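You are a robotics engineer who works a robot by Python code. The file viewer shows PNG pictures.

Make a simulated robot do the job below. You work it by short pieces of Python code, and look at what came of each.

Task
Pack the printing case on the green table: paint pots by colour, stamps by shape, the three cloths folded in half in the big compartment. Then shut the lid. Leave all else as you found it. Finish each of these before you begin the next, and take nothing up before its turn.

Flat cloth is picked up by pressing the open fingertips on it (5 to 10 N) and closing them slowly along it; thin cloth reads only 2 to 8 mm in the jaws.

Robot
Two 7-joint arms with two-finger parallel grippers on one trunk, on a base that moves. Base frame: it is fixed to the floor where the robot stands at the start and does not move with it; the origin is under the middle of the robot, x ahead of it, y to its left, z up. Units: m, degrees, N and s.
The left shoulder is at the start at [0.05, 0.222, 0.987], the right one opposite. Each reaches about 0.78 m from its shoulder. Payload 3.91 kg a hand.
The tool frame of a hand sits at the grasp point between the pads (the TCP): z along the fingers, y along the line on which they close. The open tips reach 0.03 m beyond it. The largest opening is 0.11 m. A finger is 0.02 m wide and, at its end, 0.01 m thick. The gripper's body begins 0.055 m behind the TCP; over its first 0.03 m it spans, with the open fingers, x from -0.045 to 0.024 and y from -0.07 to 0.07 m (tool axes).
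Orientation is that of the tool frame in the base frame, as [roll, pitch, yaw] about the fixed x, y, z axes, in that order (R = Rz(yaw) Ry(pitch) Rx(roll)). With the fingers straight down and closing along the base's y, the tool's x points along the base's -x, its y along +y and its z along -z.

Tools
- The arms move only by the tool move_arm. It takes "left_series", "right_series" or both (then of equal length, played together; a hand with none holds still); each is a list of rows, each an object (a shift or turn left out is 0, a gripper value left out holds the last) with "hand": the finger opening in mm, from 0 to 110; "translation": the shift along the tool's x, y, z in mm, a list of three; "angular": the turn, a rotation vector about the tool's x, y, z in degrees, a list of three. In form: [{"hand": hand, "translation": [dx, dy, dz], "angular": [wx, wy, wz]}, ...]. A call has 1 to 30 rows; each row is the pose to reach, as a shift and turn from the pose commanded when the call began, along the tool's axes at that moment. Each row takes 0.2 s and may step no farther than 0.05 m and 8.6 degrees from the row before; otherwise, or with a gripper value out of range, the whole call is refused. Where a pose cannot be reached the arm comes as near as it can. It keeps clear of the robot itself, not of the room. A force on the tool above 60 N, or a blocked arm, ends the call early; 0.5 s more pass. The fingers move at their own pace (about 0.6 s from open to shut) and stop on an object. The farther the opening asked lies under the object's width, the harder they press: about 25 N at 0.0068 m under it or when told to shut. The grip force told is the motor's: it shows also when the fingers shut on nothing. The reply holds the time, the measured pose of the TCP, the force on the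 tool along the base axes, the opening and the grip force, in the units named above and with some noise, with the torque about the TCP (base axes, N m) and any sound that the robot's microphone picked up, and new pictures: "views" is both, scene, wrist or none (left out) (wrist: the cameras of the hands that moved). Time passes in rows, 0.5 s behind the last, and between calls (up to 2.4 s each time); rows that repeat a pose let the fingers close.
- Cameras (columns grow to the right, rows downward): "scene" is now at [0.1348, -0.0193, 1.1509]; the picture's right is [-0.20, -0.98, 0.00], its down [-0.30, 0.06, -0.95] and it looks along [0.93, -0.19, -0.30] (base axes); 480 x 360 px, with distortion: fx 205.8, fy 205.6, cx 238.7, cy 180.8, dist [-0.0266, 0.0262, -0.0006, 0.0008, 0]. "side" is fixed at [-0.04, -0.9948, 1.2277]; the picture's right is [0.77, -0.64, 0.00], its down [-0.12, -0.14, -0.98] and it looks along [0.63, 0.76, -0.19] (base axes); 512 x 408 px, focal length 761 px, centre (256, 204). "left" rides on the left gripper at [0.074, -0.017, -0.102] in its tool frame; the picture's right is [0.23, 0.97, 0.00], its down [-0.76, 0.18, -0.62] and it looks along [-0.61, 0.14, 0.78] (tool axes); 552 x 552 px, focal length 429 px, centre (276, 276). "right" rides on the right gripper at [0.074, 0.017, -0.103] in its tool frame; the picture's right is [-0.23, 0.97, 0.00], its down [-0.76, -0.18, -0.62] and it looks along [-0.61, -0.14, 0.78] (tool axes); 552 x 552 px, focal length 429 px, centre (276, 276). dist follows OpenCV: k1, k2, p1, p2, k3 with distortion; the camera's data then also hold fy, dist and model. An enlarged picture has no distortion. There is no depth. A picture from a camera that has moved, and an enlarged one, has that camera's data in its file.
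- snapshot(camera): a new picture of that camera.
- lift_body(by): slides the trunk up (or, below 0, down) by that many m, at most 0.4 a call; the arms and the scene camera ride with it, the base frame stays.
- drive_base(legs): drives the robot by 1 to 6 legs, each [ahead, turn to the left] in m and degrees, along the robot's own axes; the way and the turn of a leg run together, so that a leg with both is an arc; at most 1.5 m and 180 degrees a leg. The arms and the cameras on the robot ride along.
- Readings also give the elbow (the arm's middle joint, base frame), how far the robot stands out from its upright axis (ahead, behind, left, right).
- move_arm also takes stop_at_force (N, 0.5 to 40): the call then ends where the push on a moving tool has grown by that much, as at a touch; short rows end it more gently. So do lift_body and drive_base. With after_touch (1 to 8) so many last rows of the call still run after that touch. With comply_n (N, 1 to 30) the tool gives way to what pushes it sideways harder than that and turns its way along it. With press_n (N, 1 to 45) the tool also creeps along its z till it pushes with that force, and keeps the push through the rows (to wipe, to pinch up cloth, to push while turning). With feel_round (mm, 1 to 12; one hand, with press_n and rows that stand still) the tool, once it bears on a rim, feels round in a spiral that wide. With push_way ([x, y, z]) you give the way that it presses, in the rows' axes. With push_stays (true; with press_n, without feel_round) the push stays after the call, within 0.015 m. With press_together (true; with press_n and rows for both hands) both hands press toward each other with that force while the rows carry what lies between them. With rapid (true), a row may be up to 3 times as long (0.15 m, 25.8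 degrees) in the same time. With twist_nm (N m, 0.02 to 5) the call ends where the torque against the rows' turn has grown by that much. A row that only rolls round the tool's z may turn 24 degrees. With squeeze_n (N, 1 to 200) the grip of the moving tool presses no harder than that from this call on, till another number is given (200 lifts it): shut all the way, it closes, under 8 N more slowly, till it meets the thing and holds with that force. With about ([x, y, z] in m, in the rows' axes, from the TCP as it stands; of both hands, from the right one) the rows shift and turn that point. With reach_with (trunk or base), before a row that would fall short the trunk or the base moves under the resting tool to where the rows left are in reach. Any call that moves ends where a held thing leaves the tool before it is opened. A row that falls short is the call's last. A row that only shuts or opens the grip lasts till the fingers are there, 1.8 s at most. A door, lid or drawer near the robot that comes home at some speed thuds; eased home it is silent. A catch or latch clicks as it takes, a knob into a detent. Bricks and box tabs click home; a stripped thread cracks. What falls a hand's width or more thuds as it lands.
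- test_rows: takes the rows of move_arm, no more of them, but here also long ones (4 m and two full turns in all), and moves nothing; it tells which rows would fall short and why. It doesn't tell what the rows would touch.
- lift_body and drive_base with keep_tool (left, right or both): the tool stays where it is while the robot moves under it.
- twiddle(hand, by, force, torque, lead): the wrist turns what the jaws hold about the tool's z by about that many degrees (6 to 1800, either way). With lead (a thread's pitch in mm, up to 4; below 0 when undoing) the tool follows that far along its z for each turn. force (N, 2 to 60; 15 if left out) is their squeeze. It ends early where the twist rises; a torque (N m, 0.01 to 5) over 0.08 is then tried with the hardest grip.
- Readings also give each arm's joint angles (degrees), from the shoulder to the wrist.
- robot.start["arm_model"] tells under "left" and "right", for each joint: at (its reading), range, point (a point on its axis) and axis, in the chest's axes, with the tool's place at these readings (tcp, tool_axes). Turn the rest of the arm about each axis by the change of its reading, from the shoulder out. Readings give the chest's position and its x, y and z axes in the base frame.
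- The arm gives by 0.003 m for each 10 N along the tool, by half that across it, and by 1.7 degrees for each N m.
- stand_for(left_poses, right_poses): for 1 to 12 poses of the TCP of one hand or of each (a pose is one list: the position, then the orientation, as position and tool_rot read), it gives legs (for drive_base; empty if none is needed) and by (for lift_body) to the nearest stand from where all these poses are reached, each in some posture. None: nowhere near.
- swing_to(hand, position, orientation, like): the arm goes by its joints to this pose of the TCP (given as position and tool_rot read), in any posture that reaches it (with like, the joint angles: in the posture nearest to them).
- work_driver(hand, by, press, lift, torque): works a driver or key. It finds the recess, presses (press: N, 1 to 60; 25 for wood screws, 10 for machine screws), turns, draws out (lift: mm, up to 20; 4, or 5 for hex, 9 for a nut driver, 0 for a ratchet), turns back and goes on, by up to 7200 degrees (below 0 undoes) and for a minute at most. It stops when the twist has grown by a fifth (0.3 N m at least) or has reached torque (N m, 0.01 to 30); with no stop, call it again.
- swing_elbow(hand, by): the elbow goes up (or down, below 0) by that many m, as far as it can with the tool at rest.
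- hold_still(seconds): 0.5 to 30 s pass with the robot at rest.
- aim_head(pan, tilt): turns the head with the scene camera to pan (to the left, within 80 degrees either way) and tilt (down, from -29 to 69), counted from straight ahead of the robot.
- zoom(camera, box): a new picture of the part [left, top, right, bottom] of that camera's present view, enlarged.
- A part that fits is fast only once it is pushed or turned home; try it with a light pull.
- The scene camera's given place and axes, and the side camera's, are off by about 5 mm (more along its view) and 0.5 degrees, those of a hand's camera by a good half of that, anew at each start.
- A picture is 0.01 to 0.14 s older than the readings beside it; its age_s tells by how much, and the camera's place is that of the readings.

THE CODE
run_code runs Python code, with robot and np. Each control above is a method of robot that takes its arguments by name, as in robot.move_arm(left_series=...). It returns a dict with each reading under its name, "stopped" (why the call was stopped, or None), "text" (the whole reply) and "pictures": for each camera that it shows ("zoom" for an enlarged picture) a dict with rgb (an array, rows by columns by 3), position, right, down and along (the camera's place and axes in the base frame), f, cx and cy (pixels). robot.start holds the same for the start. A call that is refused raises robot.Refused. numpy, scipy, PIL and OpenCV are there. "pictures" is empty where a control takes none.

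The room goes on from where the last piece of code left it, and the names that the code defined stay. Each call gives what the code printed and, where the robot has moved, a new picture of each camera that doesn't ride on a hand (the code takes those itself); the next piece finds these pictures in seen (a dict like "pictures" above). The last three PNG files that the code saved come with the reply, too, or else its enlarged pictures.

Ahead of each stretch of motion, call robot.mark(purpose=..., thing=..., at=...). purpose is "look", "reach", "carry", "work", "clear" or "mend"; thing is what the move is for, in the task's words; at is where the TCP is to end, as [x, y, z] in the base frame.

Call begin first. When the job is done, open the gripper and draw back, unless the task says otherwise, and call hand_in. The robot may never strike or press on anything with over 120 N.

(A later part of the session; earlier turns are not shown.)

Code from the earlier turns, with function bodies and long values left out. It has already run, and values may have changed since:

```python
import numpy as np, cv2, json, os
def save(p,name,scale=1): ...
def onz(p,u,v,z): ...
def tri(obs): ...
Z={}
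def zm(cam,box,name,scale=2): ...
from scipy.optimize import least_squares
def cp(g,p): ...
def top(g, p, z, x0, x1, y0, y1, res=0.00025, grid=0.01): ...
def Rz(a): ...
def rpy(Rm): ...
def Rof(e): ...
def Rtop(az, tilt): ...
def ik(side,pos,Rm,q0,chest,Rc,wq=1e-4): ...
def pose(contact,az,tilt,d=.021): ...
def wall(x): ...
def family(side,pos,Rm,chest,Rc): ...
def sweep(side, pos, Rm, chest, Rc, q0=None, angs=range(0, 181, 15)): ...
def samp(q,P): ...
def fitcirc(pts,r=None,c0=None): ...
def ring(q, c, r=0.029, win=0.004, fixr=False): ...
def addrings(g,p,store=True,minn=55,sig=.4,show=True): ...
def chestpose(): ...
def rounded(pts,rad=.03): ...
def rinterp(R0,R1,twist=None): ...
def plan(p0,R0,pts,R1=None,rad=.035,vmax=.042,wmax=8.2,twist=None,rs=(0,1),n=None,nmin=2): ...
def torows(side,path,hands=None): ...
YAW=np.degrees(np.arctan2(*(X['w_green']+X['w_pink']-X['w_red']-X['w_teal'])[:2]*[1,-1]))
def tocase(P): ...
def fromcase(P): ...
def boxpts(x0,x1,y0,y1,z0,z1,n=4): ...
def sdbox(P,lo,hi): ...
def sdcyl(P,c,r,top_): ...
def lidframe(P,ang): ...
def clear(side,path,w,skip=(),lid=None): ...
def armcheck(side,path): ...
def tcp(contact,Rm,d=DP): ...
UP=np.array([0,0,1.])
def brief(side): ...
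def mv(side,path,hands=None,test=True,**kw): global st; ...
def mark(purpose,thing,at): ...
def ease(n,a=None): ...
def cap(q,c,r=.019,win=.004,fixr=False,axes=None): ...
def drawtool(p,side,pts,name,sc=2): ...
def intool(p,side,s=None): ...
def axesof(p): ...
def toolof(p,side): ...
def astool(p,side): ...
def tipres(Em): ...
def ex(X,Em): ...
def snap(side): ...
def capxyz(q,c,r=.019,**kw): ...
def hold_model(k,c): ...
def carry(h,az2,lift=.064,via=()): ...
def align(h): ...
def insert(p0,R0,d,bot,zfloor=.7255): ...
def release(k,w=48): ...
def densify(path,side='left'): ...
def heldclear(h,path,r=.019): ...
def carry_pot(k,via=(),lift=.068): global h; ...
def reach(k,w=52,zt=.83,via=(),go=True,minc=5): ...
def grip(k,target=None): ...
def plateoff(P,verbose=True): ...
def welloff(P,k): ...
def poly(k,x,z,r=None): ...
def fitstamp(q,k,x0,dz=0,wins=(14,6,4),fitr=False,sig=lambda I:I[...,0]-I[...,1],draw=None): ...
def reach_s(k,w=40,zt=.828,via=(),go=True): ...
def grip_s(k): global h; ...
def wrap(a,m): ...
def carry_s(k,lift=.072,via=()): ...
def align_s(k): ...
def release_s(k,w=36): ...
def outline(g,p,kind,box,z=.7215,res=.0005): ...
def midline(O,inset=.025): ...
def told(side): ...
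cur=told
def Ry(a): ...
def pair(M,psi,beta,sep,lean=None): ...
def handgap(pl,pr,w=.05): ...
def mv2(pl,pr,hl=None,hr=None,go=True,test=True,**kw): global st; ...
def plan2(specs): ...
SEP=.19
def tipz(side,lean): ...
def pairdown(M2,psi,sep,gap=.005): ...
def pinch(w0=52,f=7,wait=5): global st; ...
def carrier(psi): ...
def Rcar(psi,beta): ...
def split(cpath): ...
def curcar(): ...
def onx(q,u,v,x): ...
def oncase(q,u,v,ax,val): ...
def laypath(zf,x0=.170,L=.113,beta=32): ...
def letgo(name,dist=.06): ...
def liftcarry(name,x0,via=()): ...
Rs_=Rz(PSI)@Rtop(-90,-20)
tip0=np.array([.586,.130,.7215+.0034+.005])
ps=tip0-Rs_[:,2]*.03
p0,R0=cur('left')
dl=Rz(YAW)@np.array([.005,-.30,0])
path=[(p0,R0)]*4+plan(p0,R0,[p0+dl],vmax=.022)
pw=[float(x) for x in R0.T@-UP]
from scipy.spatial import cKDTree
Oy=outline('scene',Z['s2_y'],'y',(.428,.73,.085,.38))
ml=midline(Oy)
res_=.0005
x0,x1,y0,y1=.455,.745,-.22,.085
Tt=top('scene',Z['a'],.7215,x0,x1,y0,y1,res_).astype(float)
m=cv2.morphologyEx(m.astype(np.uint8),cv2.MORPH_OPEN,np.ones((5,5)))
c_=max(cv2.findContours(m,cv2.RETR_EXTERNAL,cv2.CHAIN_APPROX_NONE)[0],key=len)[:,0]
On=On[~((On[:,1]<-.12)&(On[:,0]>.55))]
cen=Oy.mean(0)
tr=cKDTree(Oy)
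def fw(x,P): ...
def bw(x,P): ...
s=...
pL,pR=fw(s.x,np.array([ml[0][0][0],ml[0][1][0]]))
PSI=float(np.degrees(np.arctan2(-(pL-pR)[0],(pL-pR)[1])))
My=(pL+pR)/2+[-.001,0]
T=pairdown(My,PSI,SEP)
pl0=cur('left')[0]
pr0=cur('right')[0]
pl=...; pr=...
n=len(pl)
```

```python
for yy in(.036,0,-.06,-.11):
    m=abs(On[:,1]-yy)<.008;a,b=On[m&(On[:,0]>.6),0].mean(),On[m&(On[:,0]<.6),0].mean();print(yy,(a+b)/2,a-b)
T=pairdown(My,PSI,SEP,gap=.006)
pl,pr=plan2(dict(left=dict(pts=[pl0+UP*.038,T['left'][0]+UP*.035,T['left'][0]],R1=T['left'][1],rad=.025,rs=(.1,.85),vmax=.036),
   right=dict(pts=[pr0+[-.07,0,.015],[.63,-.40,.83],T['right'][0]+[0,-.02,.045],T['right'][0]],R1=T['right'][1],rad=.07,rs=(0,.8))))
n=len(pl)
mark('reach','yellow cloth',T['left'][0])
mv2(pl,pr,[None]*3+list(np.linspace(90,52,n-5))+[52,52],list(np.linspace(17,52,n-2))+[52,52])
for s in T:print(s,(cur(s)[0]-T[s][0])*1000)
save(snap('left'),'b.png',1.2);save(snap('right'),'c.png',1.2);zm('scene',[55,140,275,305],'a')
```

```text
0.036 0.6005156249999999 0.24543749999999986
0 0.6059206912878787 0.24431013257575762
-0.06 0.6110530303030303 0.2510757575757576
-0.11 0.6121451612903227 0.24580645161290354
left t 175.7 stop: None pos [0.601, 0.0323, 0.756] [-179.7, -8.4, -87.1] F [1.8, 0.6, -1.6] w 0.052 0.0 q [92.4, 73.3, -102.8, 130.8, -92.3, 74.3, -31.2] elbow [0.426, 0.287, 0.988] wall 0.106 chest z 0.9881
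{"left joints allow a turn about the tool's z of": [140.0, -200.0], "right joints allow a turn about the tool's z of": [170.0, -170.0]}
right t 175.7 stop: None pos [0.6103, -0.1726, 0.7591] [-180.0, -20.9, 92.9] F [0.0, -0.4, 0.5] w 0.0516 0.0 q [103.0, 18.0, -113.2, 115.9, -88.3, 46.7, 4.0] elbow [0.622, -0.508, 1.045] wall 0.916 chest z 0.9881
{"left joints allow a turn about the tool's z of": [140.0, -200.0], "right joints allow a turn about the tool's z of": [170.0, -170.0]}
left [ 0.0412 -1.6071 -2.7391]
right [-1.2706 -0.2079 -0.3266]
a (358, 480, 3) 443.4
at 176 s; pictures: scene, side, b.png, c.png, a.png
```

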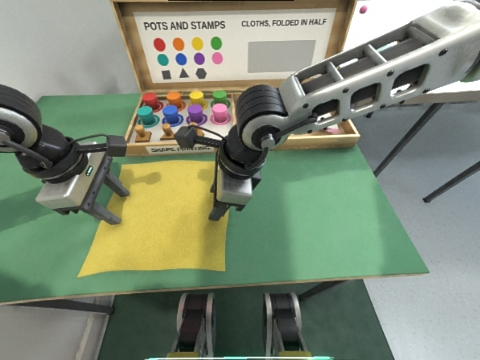

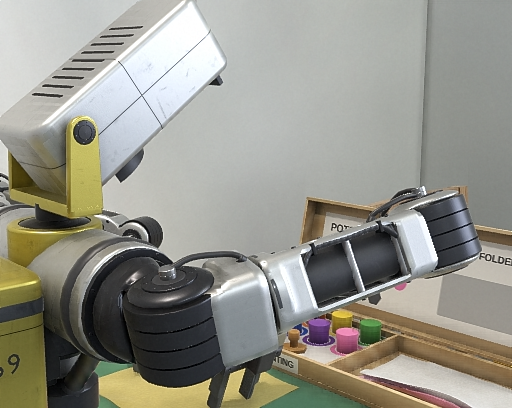

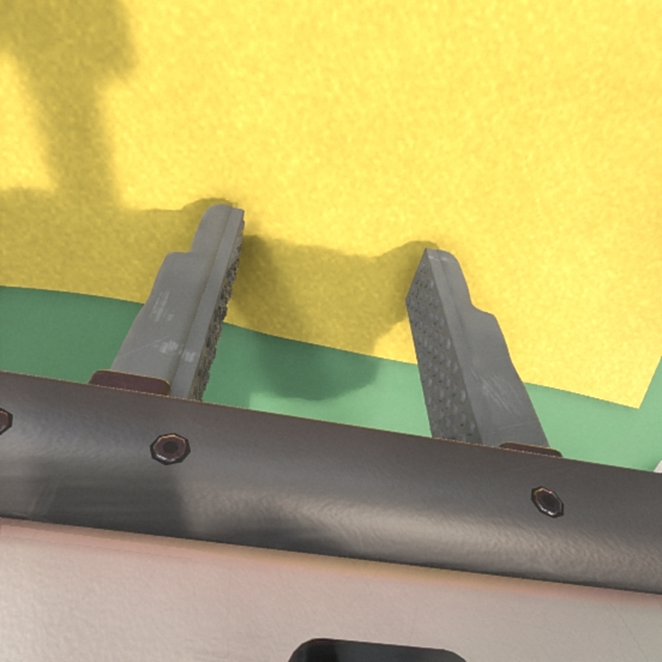

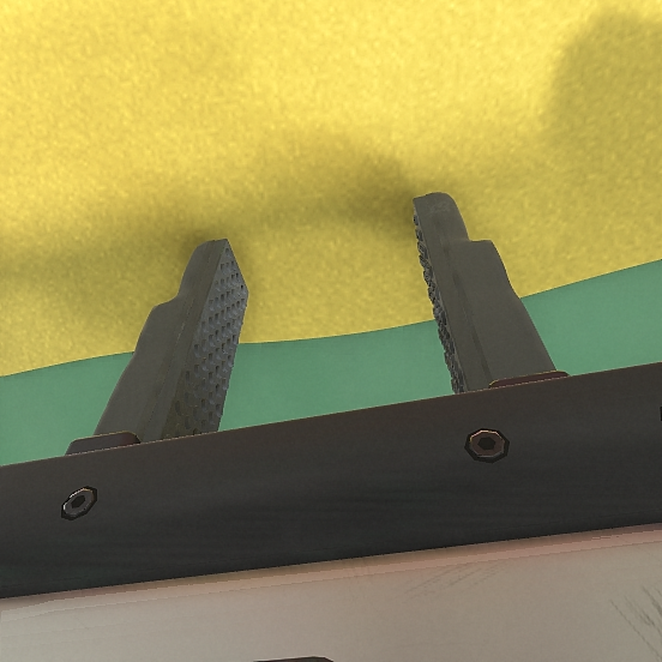

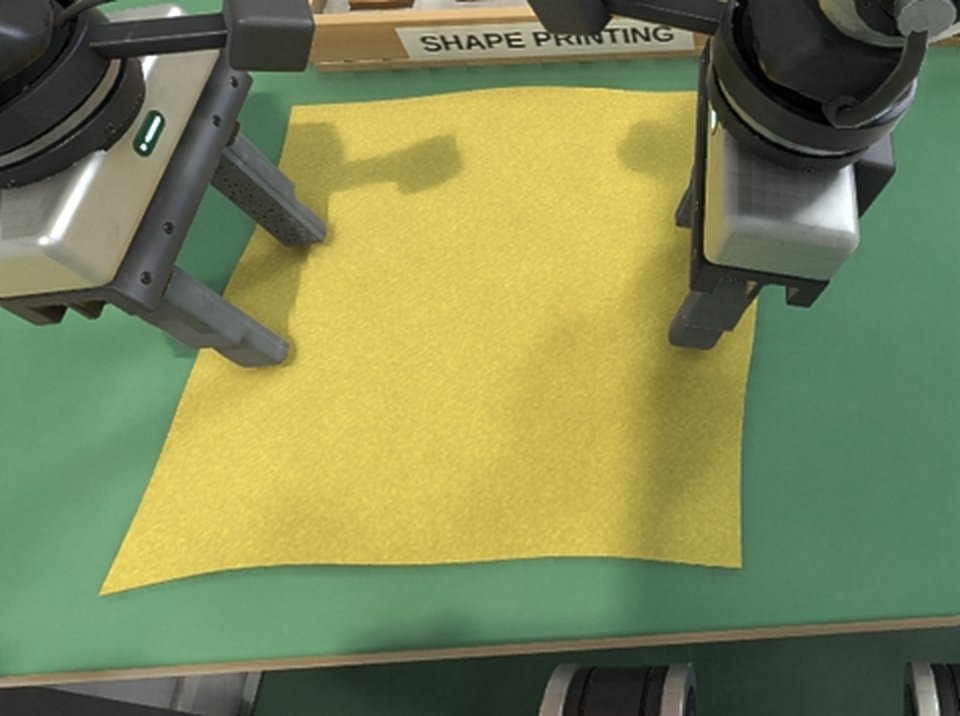

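```python
mark('work','yellow cloth',T['left'][0]-UP*.006)
pinch()
save(snap('right'),'c.png',1.2);zm('scene',[55,140,275,305],'a');zm('side',[342,320,512,408],'b',2.5)
```

```text
left t 178.3 stop: stopped in row 9 (left hand): the held thing left the tool; the commanded pose is now the measured one pos [0.6009, 0.0307, 0.7527] [-179.8, -8.4, -87.0] F [1.5, 0.5, 1.8] w 0.0205 0.0 q [91.8, 72.9, -102.8, 130.7, -92.7, 73.9, -30.9] elbow [0.427, 0.286, 0.987] wall 0.107 chest z 0.9879
{"left joints allow a turn about the tool's z of": [140.0, -200.0], "right joints allow a turn about the tool's z of": [250.0, -170.0], 'stopped in row 9 (left hand)': 'the held thing left the tool; the commanded pose is now the measured one'}
right t 178.3 stop: stopped in row 9 (left hand): the held thing left the tool; the commanded pose is now the measured one pos [0.6097, -0.17, 0.7533] [179.9, -21.0, 93.1] F [-0.4, 1.6, 2.6] w 0.0183 0.0 q [102.2, 17.4, -113.5, 115.5, -89.4, 46.3, 4.4] elbow [0.623, -0.504, 1.041] wall 0.912 chest z 0.9879
{"left joints allow a turn about the tool's z of": [140.0, -200.0], "right joints allow a turn about the tool's z of": [250.0, -170.0], 'stopped in row 9 (left hand)': 'the held thing left the tool; the commanded pose is now the measured one'}
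a (358, 480, 3) 443.4
b (408, 512, 3) 2293.0
at 178 s; pictures: scene, side, c.png, a.png, b.png
```

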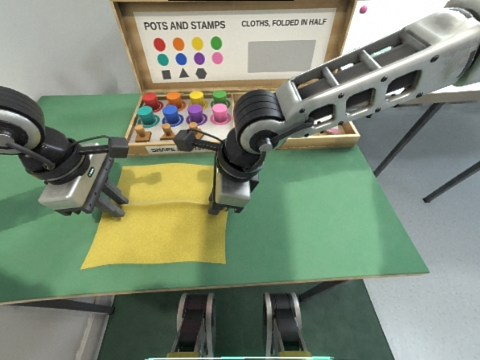

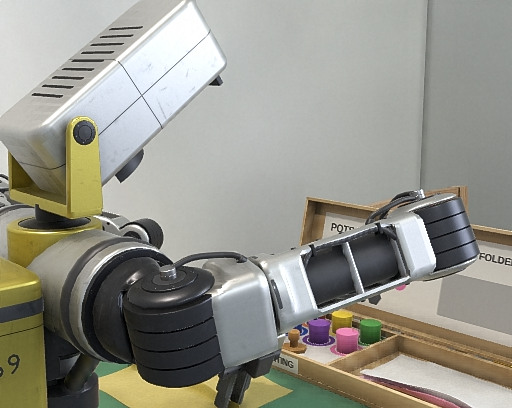

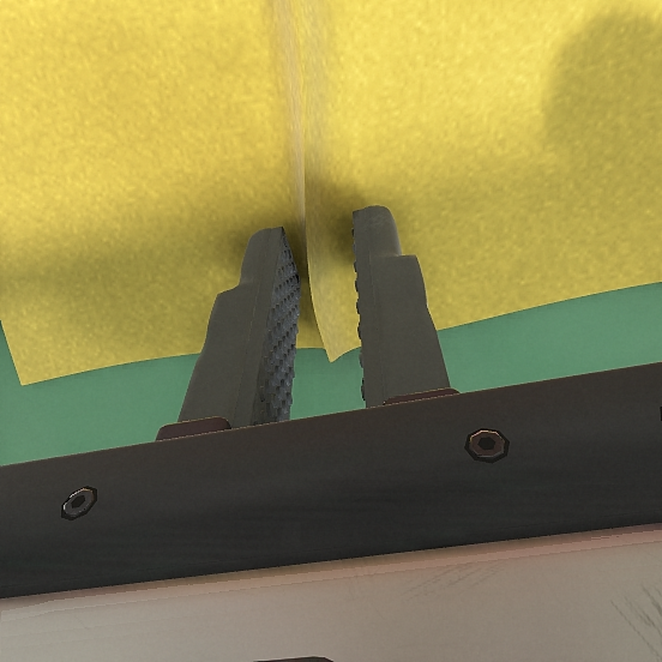

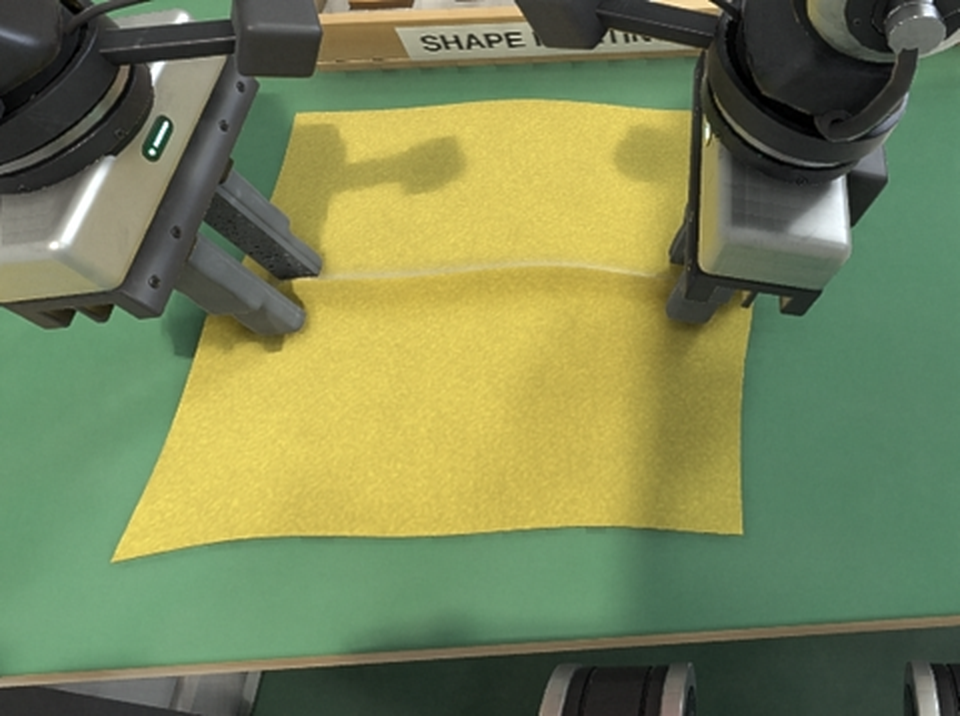

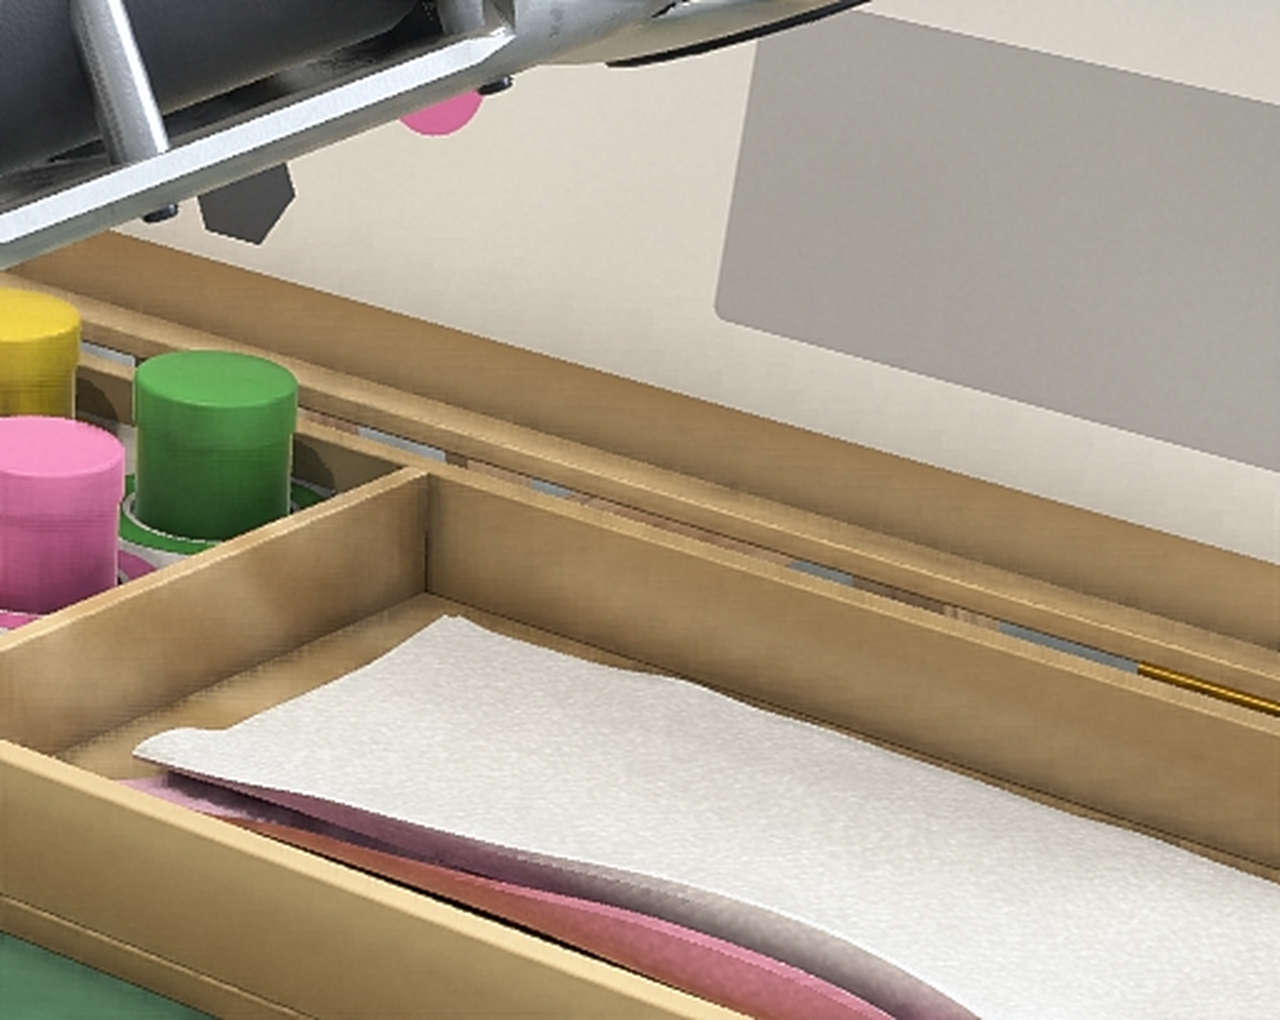

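```python
rows=[dict(),dict(),dict(hand=12.),dict(hand=0.),dict(hand=0.)]
rows=[dict(r_,translation=[0,0,0]) for r_ in rows]
st=robot.move_arm(left_series=rows,right_series=rows,press_n=7);brief('left');brief('right')
save(snap('left'),'b.png',1.2);save(snap('right'),'c.png',1.2);zm('scene',[55,140,275,305],'a')
```

```text
left t 184.6 stop: None pos [0.6016, 0.0305, 0.7526] [-179.4, -8.2, -87.0] F [1.2, 0.6, 7.0] w 0.0033 7.5 q [91.7, 72.7, -102.8, 130.7, -93.2, 73.9, -30.5] elbow [0.428, 0.286, 0.987] wall 0.107 chest z 0.9881
{"left joints allow a turn about the tool's z of": [140.0, -200.0], "right joints allow a turn about the tool's z of": [250.0, -170.0]}
right t 184.6 stop: None pos [0.6097, -0.1692, 0.7529] [179.7, -21.2, 93.2] F [-0.2, 0.0, 7.5] w 0.0026 5.5 q [102.0, 17.3, -113.5, 115.4, -89.8, 46.2, 4.5] elbow [0.623, -0.504, 1.04] wall 0.912 chest z 0.9881
{"left joints allow a turn about the tool's z of": [140.0, -200.0], "right joints allow a turn about the tool's z of": [250.0, -170.0]}
a (358, 480, 3) 443.4
at 185 s; pictures: scene, side, b.png, c.png, a.png
```

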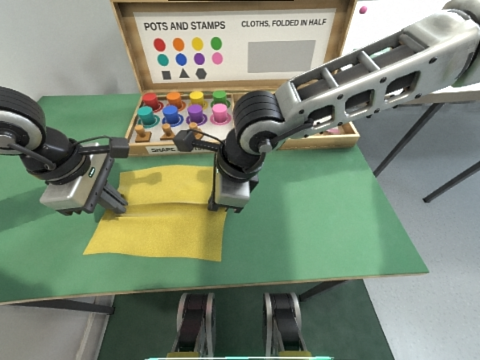

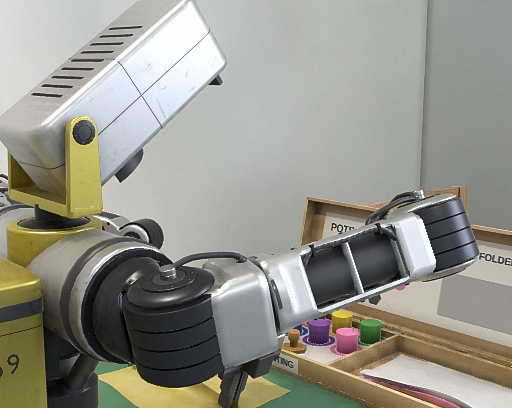

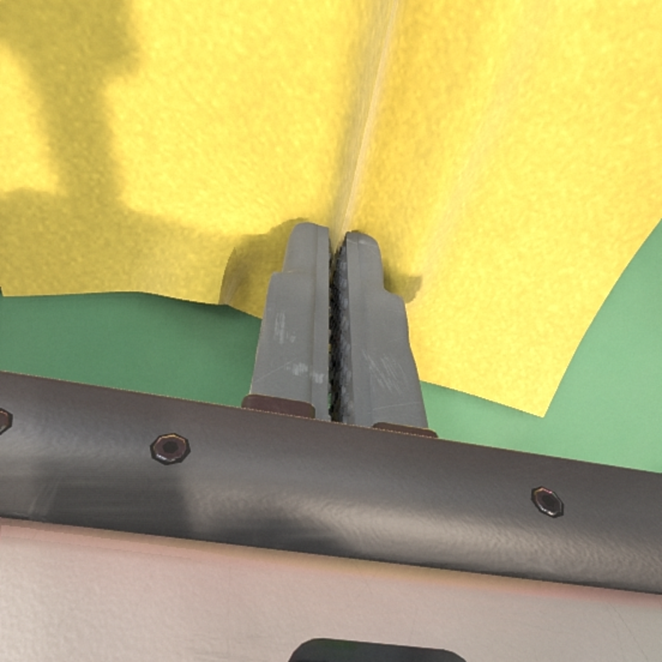

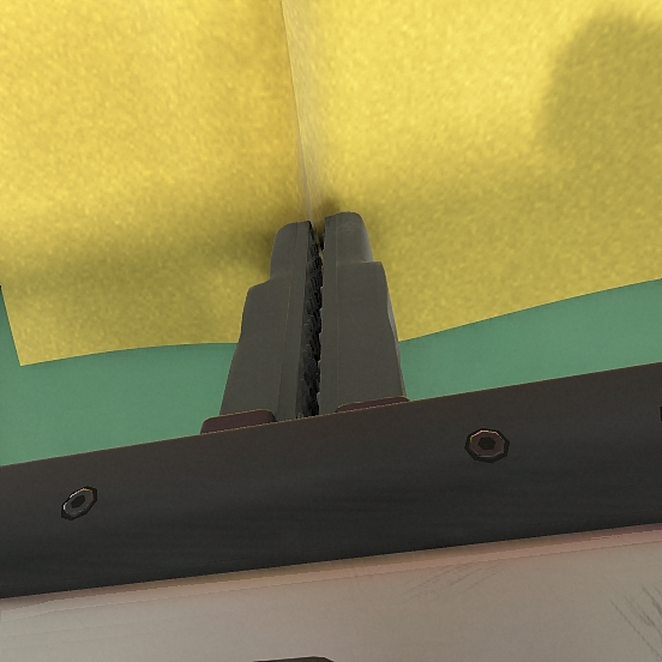

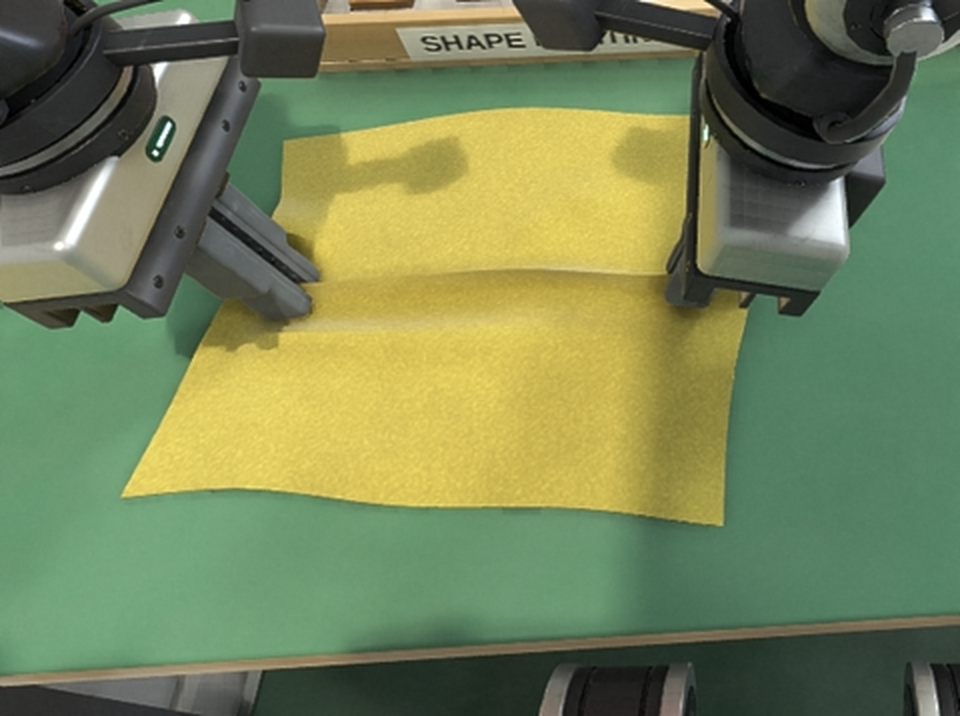

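```python
q=cp('scene',Z['a'])
for nm,u,v in(('nl',121,497),('nr',724,526),('fl',284,141),('near mid',430,506),('far mid',530,108),('far r',685,116)):print(nm,onz(q,u/2,v/2,.7215))
zm('scene',[85,175,165,235],'a');zm('left',[150,120,400,370],'b');zm('side',[95,345,255,408],'c',2)
```

```text
nl [0.5095 0.0652 0.7215]
nr [ 0.5018 -0.1849  0.7215]
fl [0.6971 0.0649 0.7215]
near mid [ 0.5078 -0.0636  0.7215]
far mid [ 0.7222 -0.063   0.7215]
far r [ 0.7177 -0.1493  0.7215]
a (358, 480, 3) 1216.6
b (552, 552, 3) 946.8
c (408, 512, 3) 2436.3
at 185 s; pictures: a.png, b.png, c.png
```

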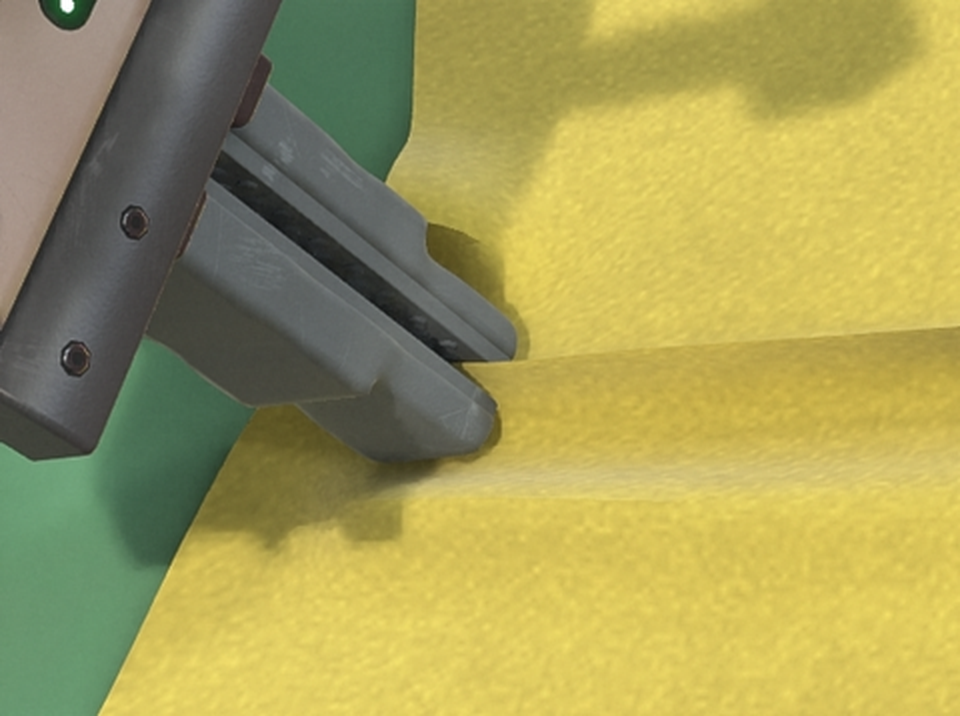

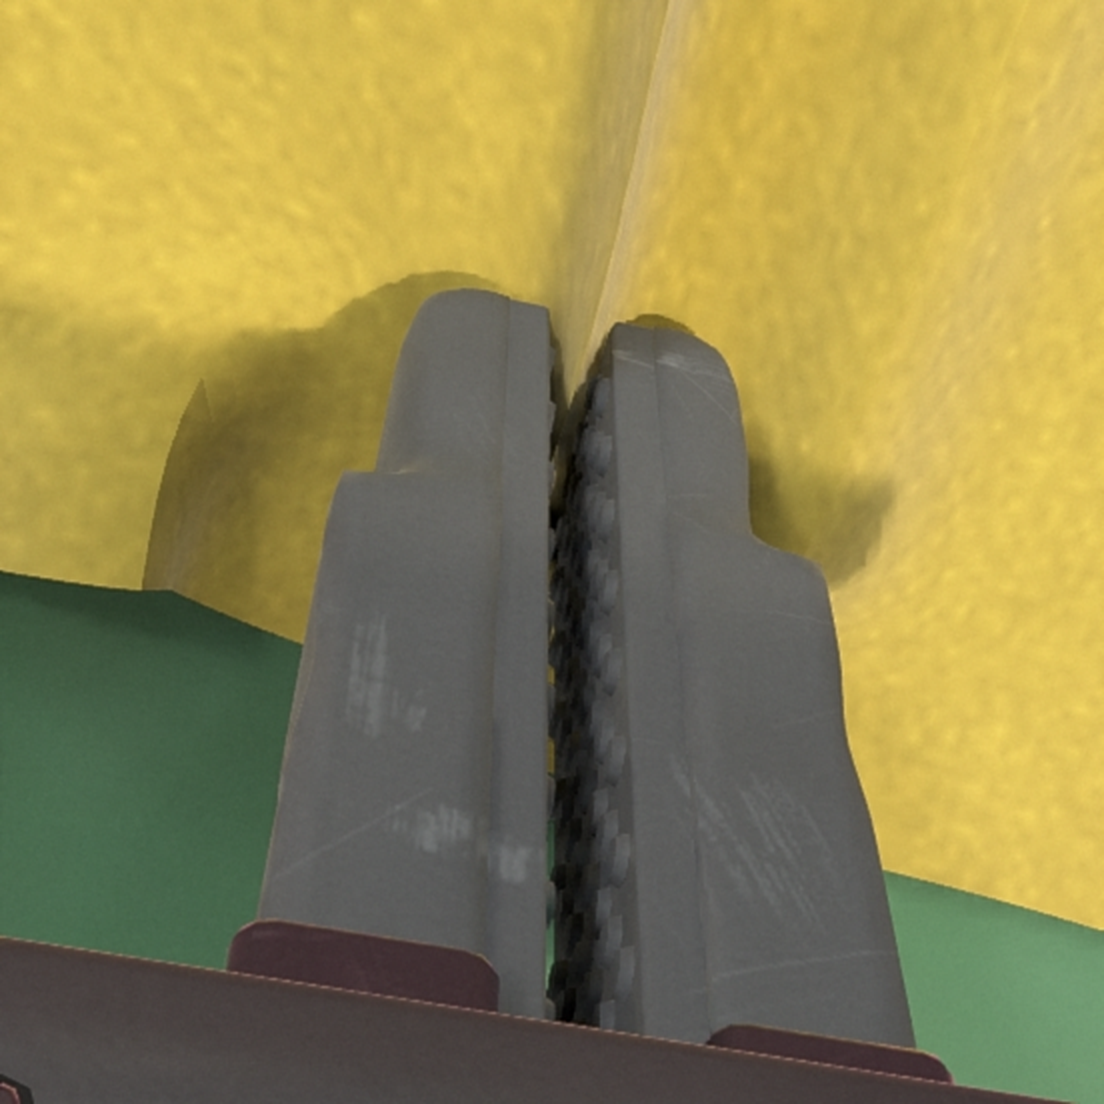

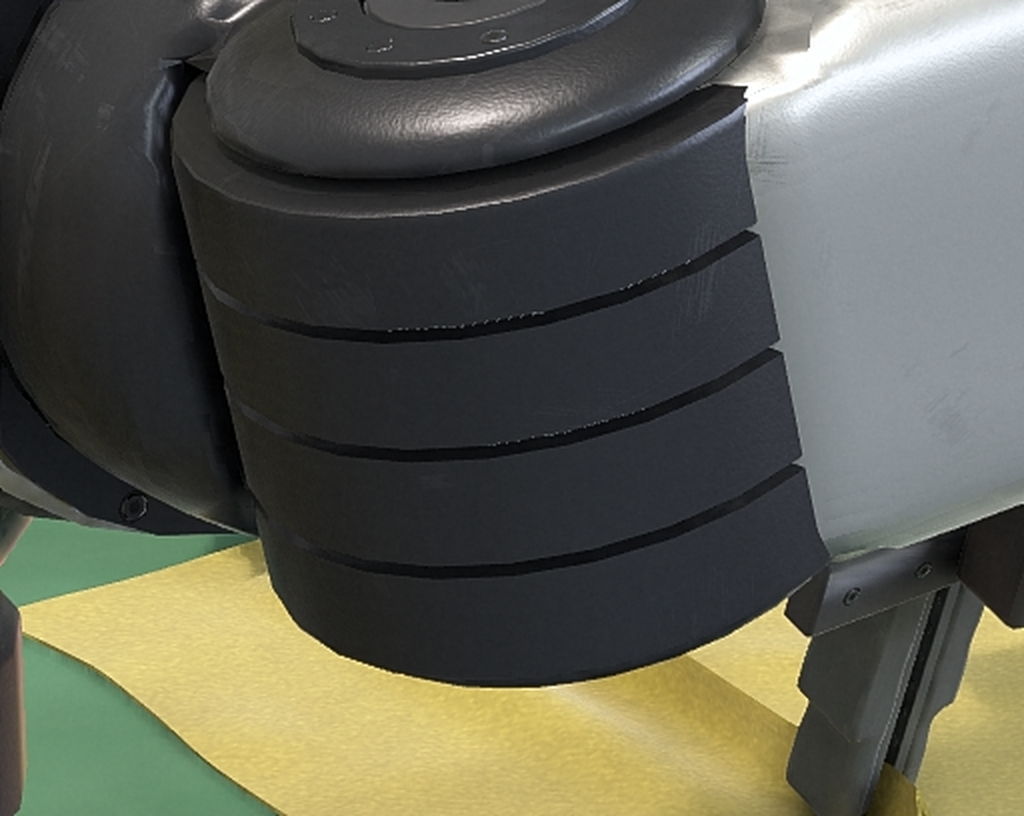

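```python
qs=cp('scene',robot.zoom(camera='scene',box=[215,50,385,180])['pictures']['zoom']);qs['position']=qs['position']+[0,0,.0016]
qd=cp('side',robot.zoom(camera='side',box=[342,320,512,408])['pictures']['zoom'])
crs=np.array([(345,423),(400,417),(460,409),(520,405),(570,411),(610,423)])
for uv in((600,868),(700,888),(800,920),(880,958)):
    best=min(((tri([(qd,uv[0]/2.5,uv[1]/2.5),(qs,u/2,np.interp(u,*crs.T)/2)])) for u in range(345,610,2)),key=lambda t:t[1][0]);print(tocase(best[0]),best[1])
M0,REL=carrier(PSI);print(M0)
liftcarry('yellow cloth',.168,via=[[.70,-.325,.90]])
zm('scene',[215,30,385,160],'a');zm('side',[312,240,512,408],'b',2);save(snap('left'),'c.png',1.3)
M0,Rc0=curcar();print(tocase(M0))
```

```text
[ 0.0638 -0.4072  0.0278] [np.float64(0.0), np.float64(0.0)]
[ 0.0623 -0.431   0.0318] [np.float64(0.0), np.float64(0.0)]
[ 0.0628 -0.4531  0.0323] [np.float64(0.1), np.float64(0.1)]
[ 0.0597 -0.4726  0.032 ] [np.float64(0.0), np.float64(0.0)]
[ 0.6055 -0.0664  0.7237]
26 wrist max 0.551, worst elbow-wall 0.107 wrist max 0.521, worst elbow-wall 0.529 [('fing-lid', 47, 23), ('fing-table', 58, 0)] [('fing-lid', 48, 23), ('body-lid', 55, 23)]
left t 190.1 stop: None pos [0.9247, -0.2482, 0.888] [-147.6, -7.1, -90.0] F [0.1, 1.5, 0.0] w 0.0026 5.6 q [100.3, -2.9, -97.4, 48.0, -98.8, 65.5, -34.3] elbow [0.62, -0.023, 1.038] wall 0.431 chest z 0.9875
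{"left joints allow a turn about the tool's z of": [130.0, -210.0], "right joints allow a turn about the tool's z of": [270.0, -90.0]}
right t 190.1 stop: None pos [0.939, -0.4466, 0.8861] [146.2, -17.4, 105.9] F [0.1, -1.3, 2.0] w 0.0026 5.2 q [98.1, 40.7, -95.0, 62.2, -72.2, 57.5, -81.3] elbow [0.577, -0.6129, 1.019] wall 1.017 chest z 0.9875
{"left joints allow a turn about the tool's z of": [130.0, -210.0], "right joints allow a turn about the tool's z of": [270.0, -90.0]}
a (358, 480, 3) 562.9
b (408, 512, 3) 1849.0
[ 0.1683 -0.4201  0.1424]
at 192 s; pictures: scene, side, a.png, b.png, c.png
```

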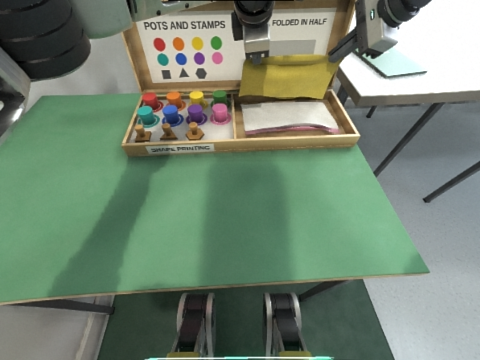

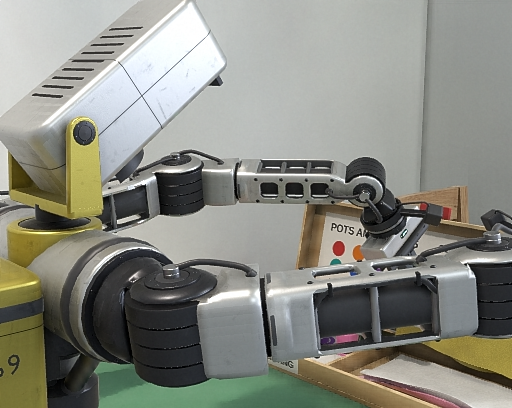

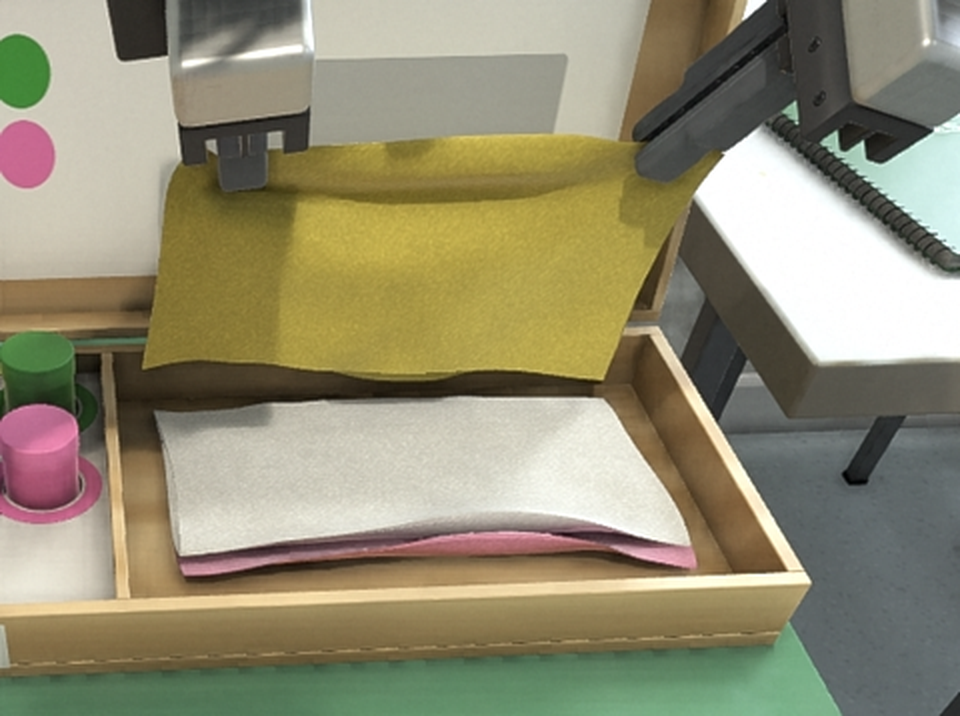

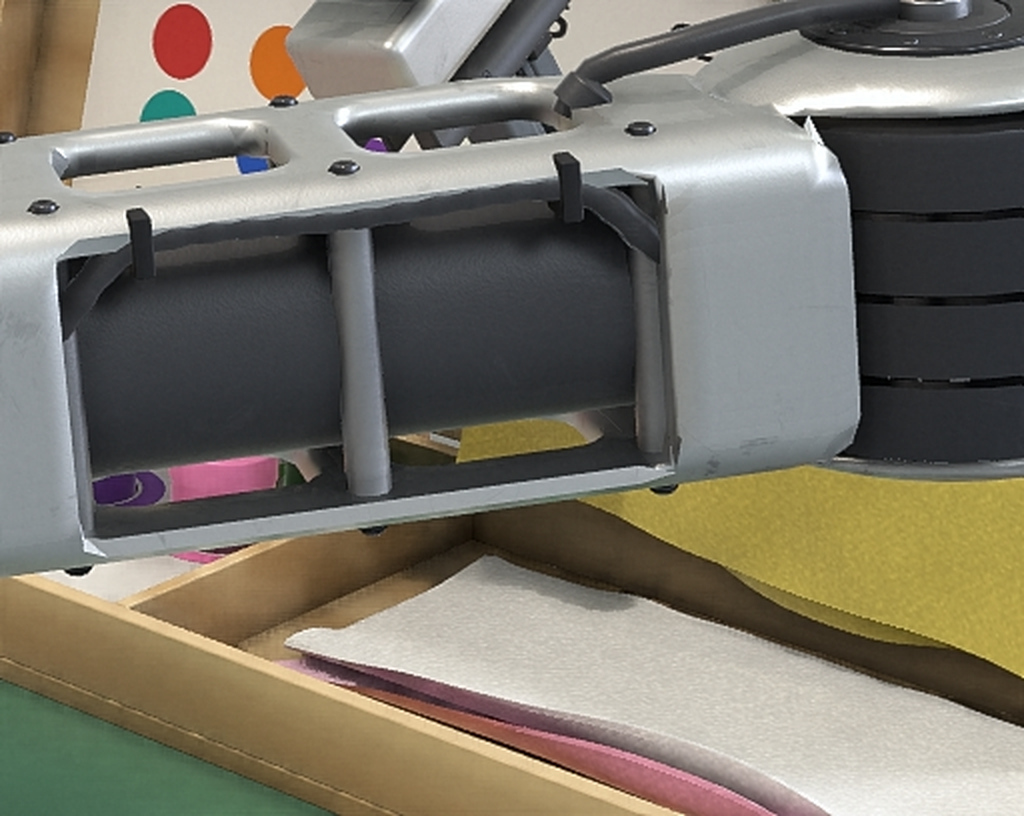

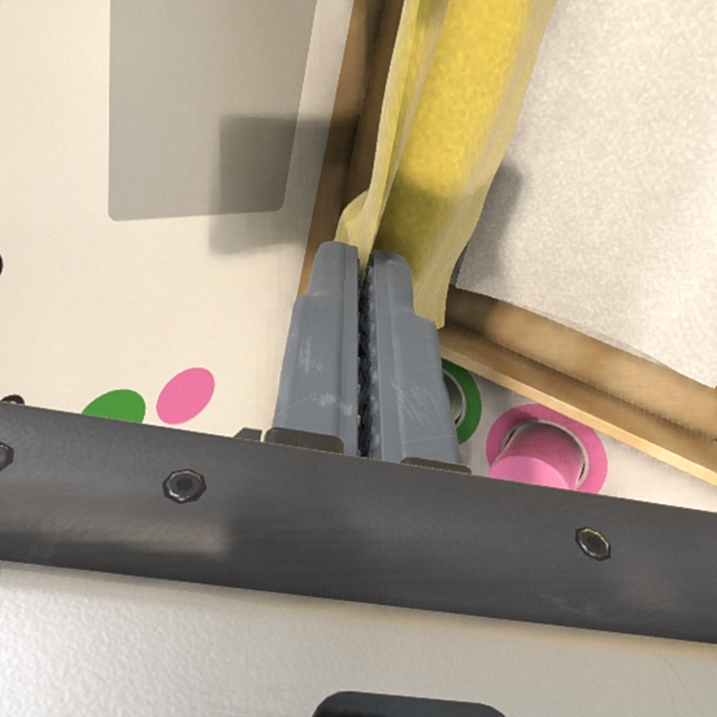

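```python
qa=cp('scene',Z['a'])
for nm,u,v in(('bl',142,371),('br',603,381),('bm',410,381)):print(nm,oncase(qa,u/2,v/2,0,.168))
zm('scene',[225,45,305,105],'a');zm('left',[200,0,480,280],'b');save(snap('right'),'c.png',2)
```

```text
bl [ 0.168  -0.2841  0.0457]
br [ 0.168  -0.5294  0.031 ]
bm [ 0.168  -0.4251  0.0349]
a (358, 480, 3) 1216.6
b (552, 552, 3) 845.3
at 192 s; pictures: a.png, b.png, c.png
```

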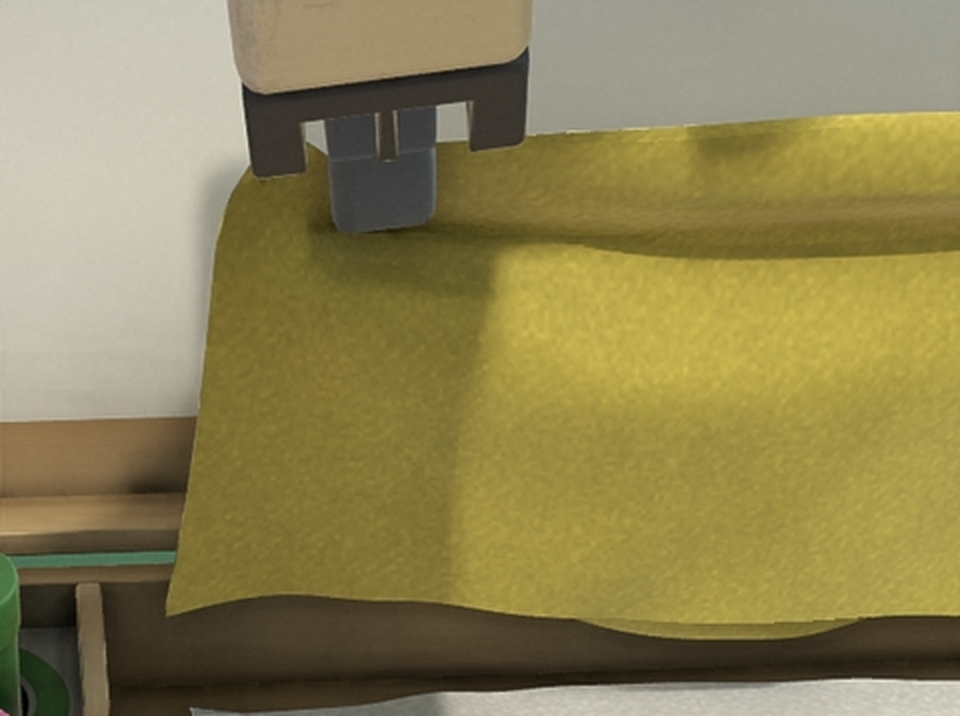

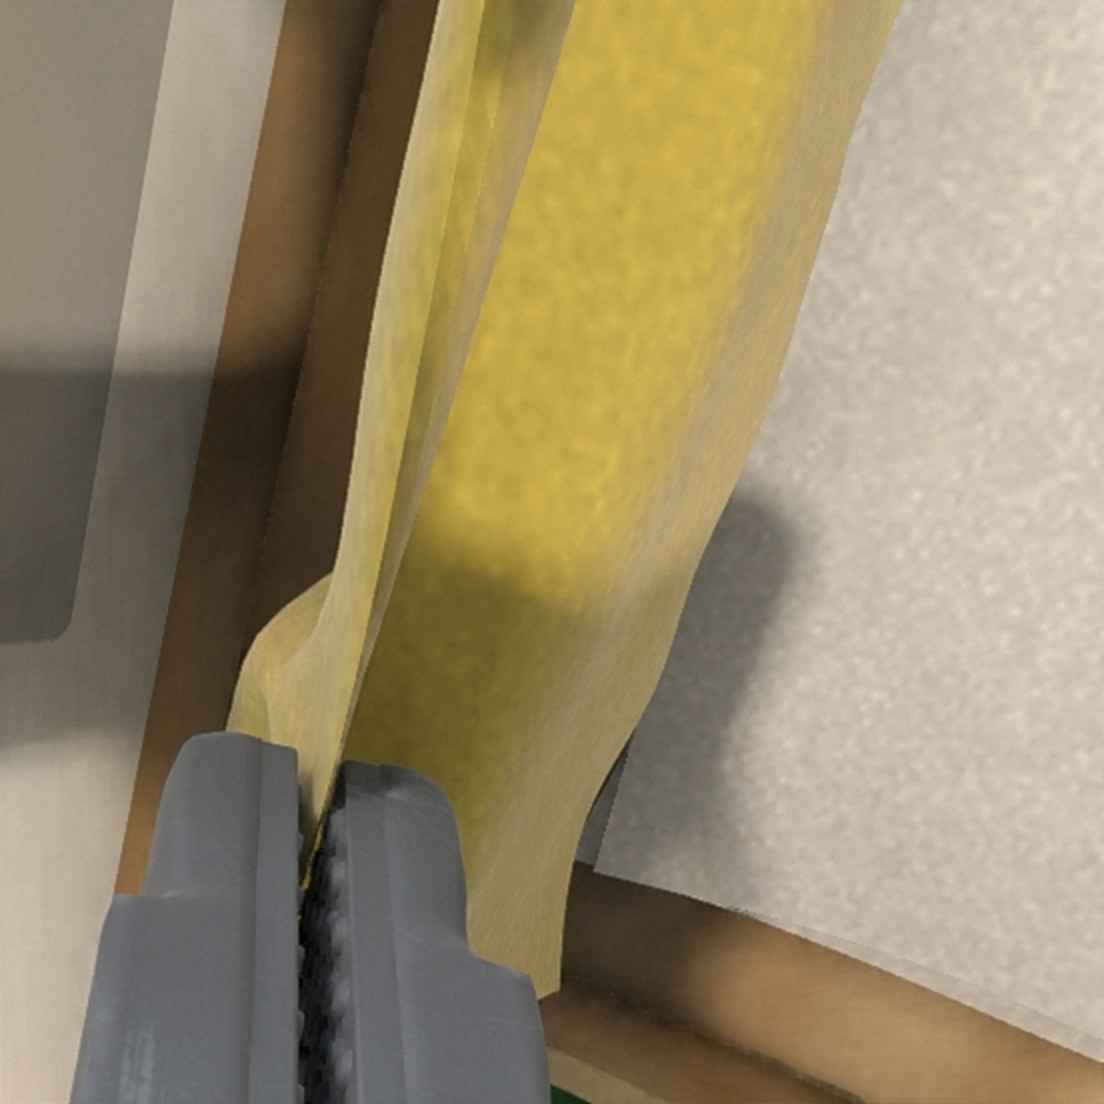

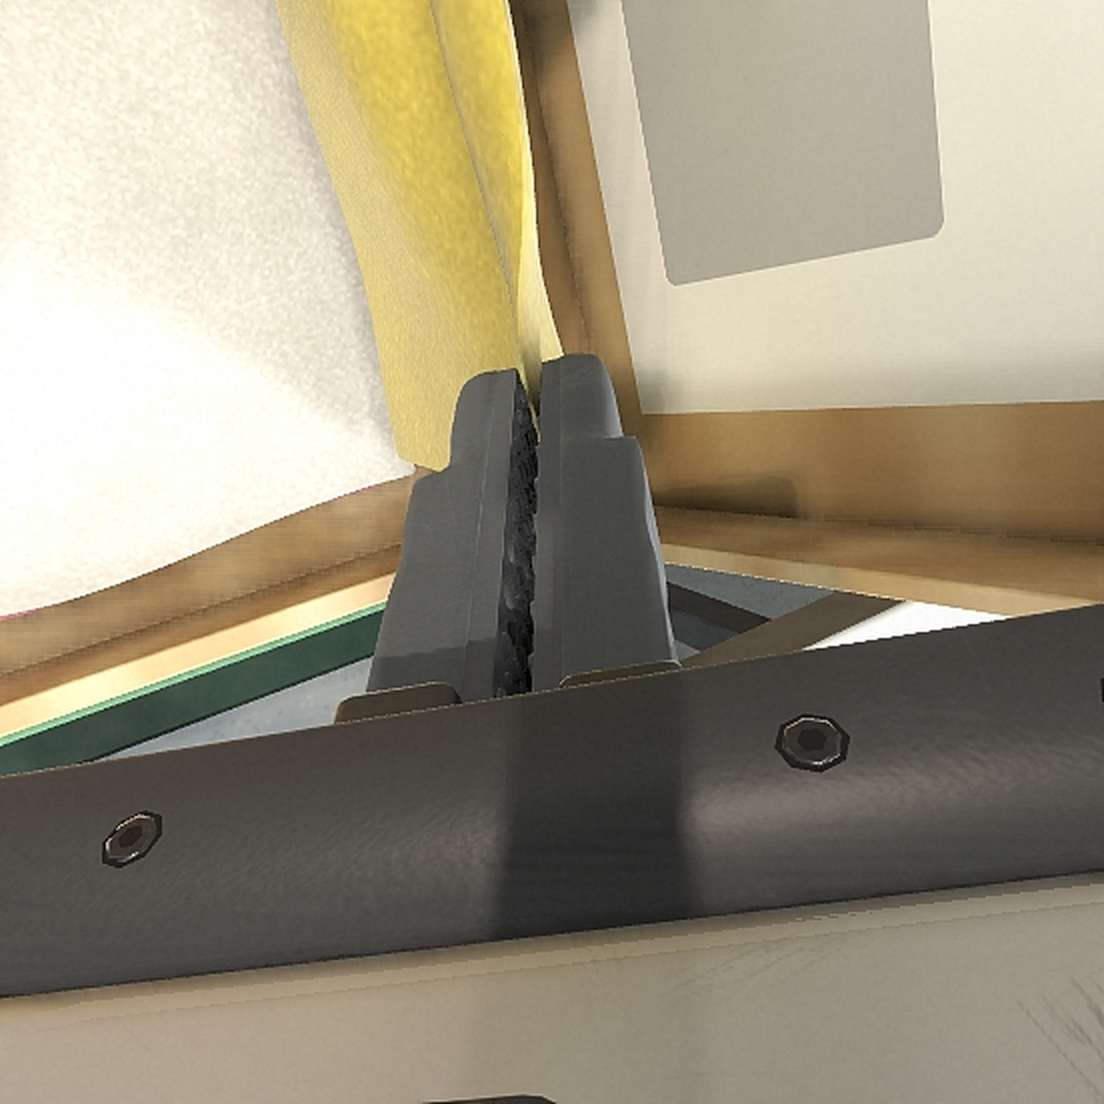

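```python
CY=-.427;x0=.174
M0,Rc0=curcar();a=np.array([x0,CY,.117]);b=np.array([x0-.083,CY,.086]);c_=np.array([.061,CY,.033])
pts=[a]+[(1-t)**2*a+2*t*(1-t)*b+t*t*c_ for t in np.linspace(0,1,12)[1:]]
cpth=plan(M0,Rc0,[fromcase(p) for p in pts],Rcar(YAW,35),rad=.006,vmax=.016);pl,pr=split(cpth)
print(len(pl),clear('left',pl,.004)[:3],clear('right',pr,.004)[:3])
mv2(pl,pr,0,0)
M0,Rc0=curcar();print(tocase(M0))
zm('scene',[215,50,385,180],'a');save(snap('left'),'c.png',1.6);zm('side',[342,320,512,408],'b',2)
```

```text
13 [('fing-case', 25, 12), ('fing-table', 25, 12), ('body-case', 39, 12)] [('fing-case', 22, 12), ('fing-table', 24, 12), ('body-case', 32, 12)]
left t 194.7 stop: None pos [0.8176, -0.2626, 0.777] [-144.0, -7.0, -90.5] F [2.0, 1.7, 0.3] w 0.0026 5.1 q [96.7, 5.2, -109.6, 85.7, -120.0, 61.6, 4.3] elbow [0.624, 0.02, 1.017] wall 0.388 chest z 0.9887
{"left joints allow a turn about the tool's z of": [190.0, -200.0], "right joints allow a turn about the tool's z of": [230.0, -100.0]}
right t 194.7 stop: None pos [0.8303, -0.4618, 0.7773] [142.8, -17.1, 107.2] F [0.0, -0.1, 0.9] w 0.0026 4.8 q [91.2, 62.5, -104.1, 98.0, -89.5, 36.5, -65.6] elbow [0.497, -0.691, 0.987] wall 1.090 chest z 0.9887
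{"left joints allow a turn about the tool's z of": [190.0, -200.0], "right joints allow a turn about the tool's z of": [230.0, -100.0]}
[ 0.0614 -0.4267  0.0331]
a (358, 480, 3) 563.2
b (408, 512, 3) 2293.0
at 195 s; pictures: scene, side, a.png, c.png, b.png
```

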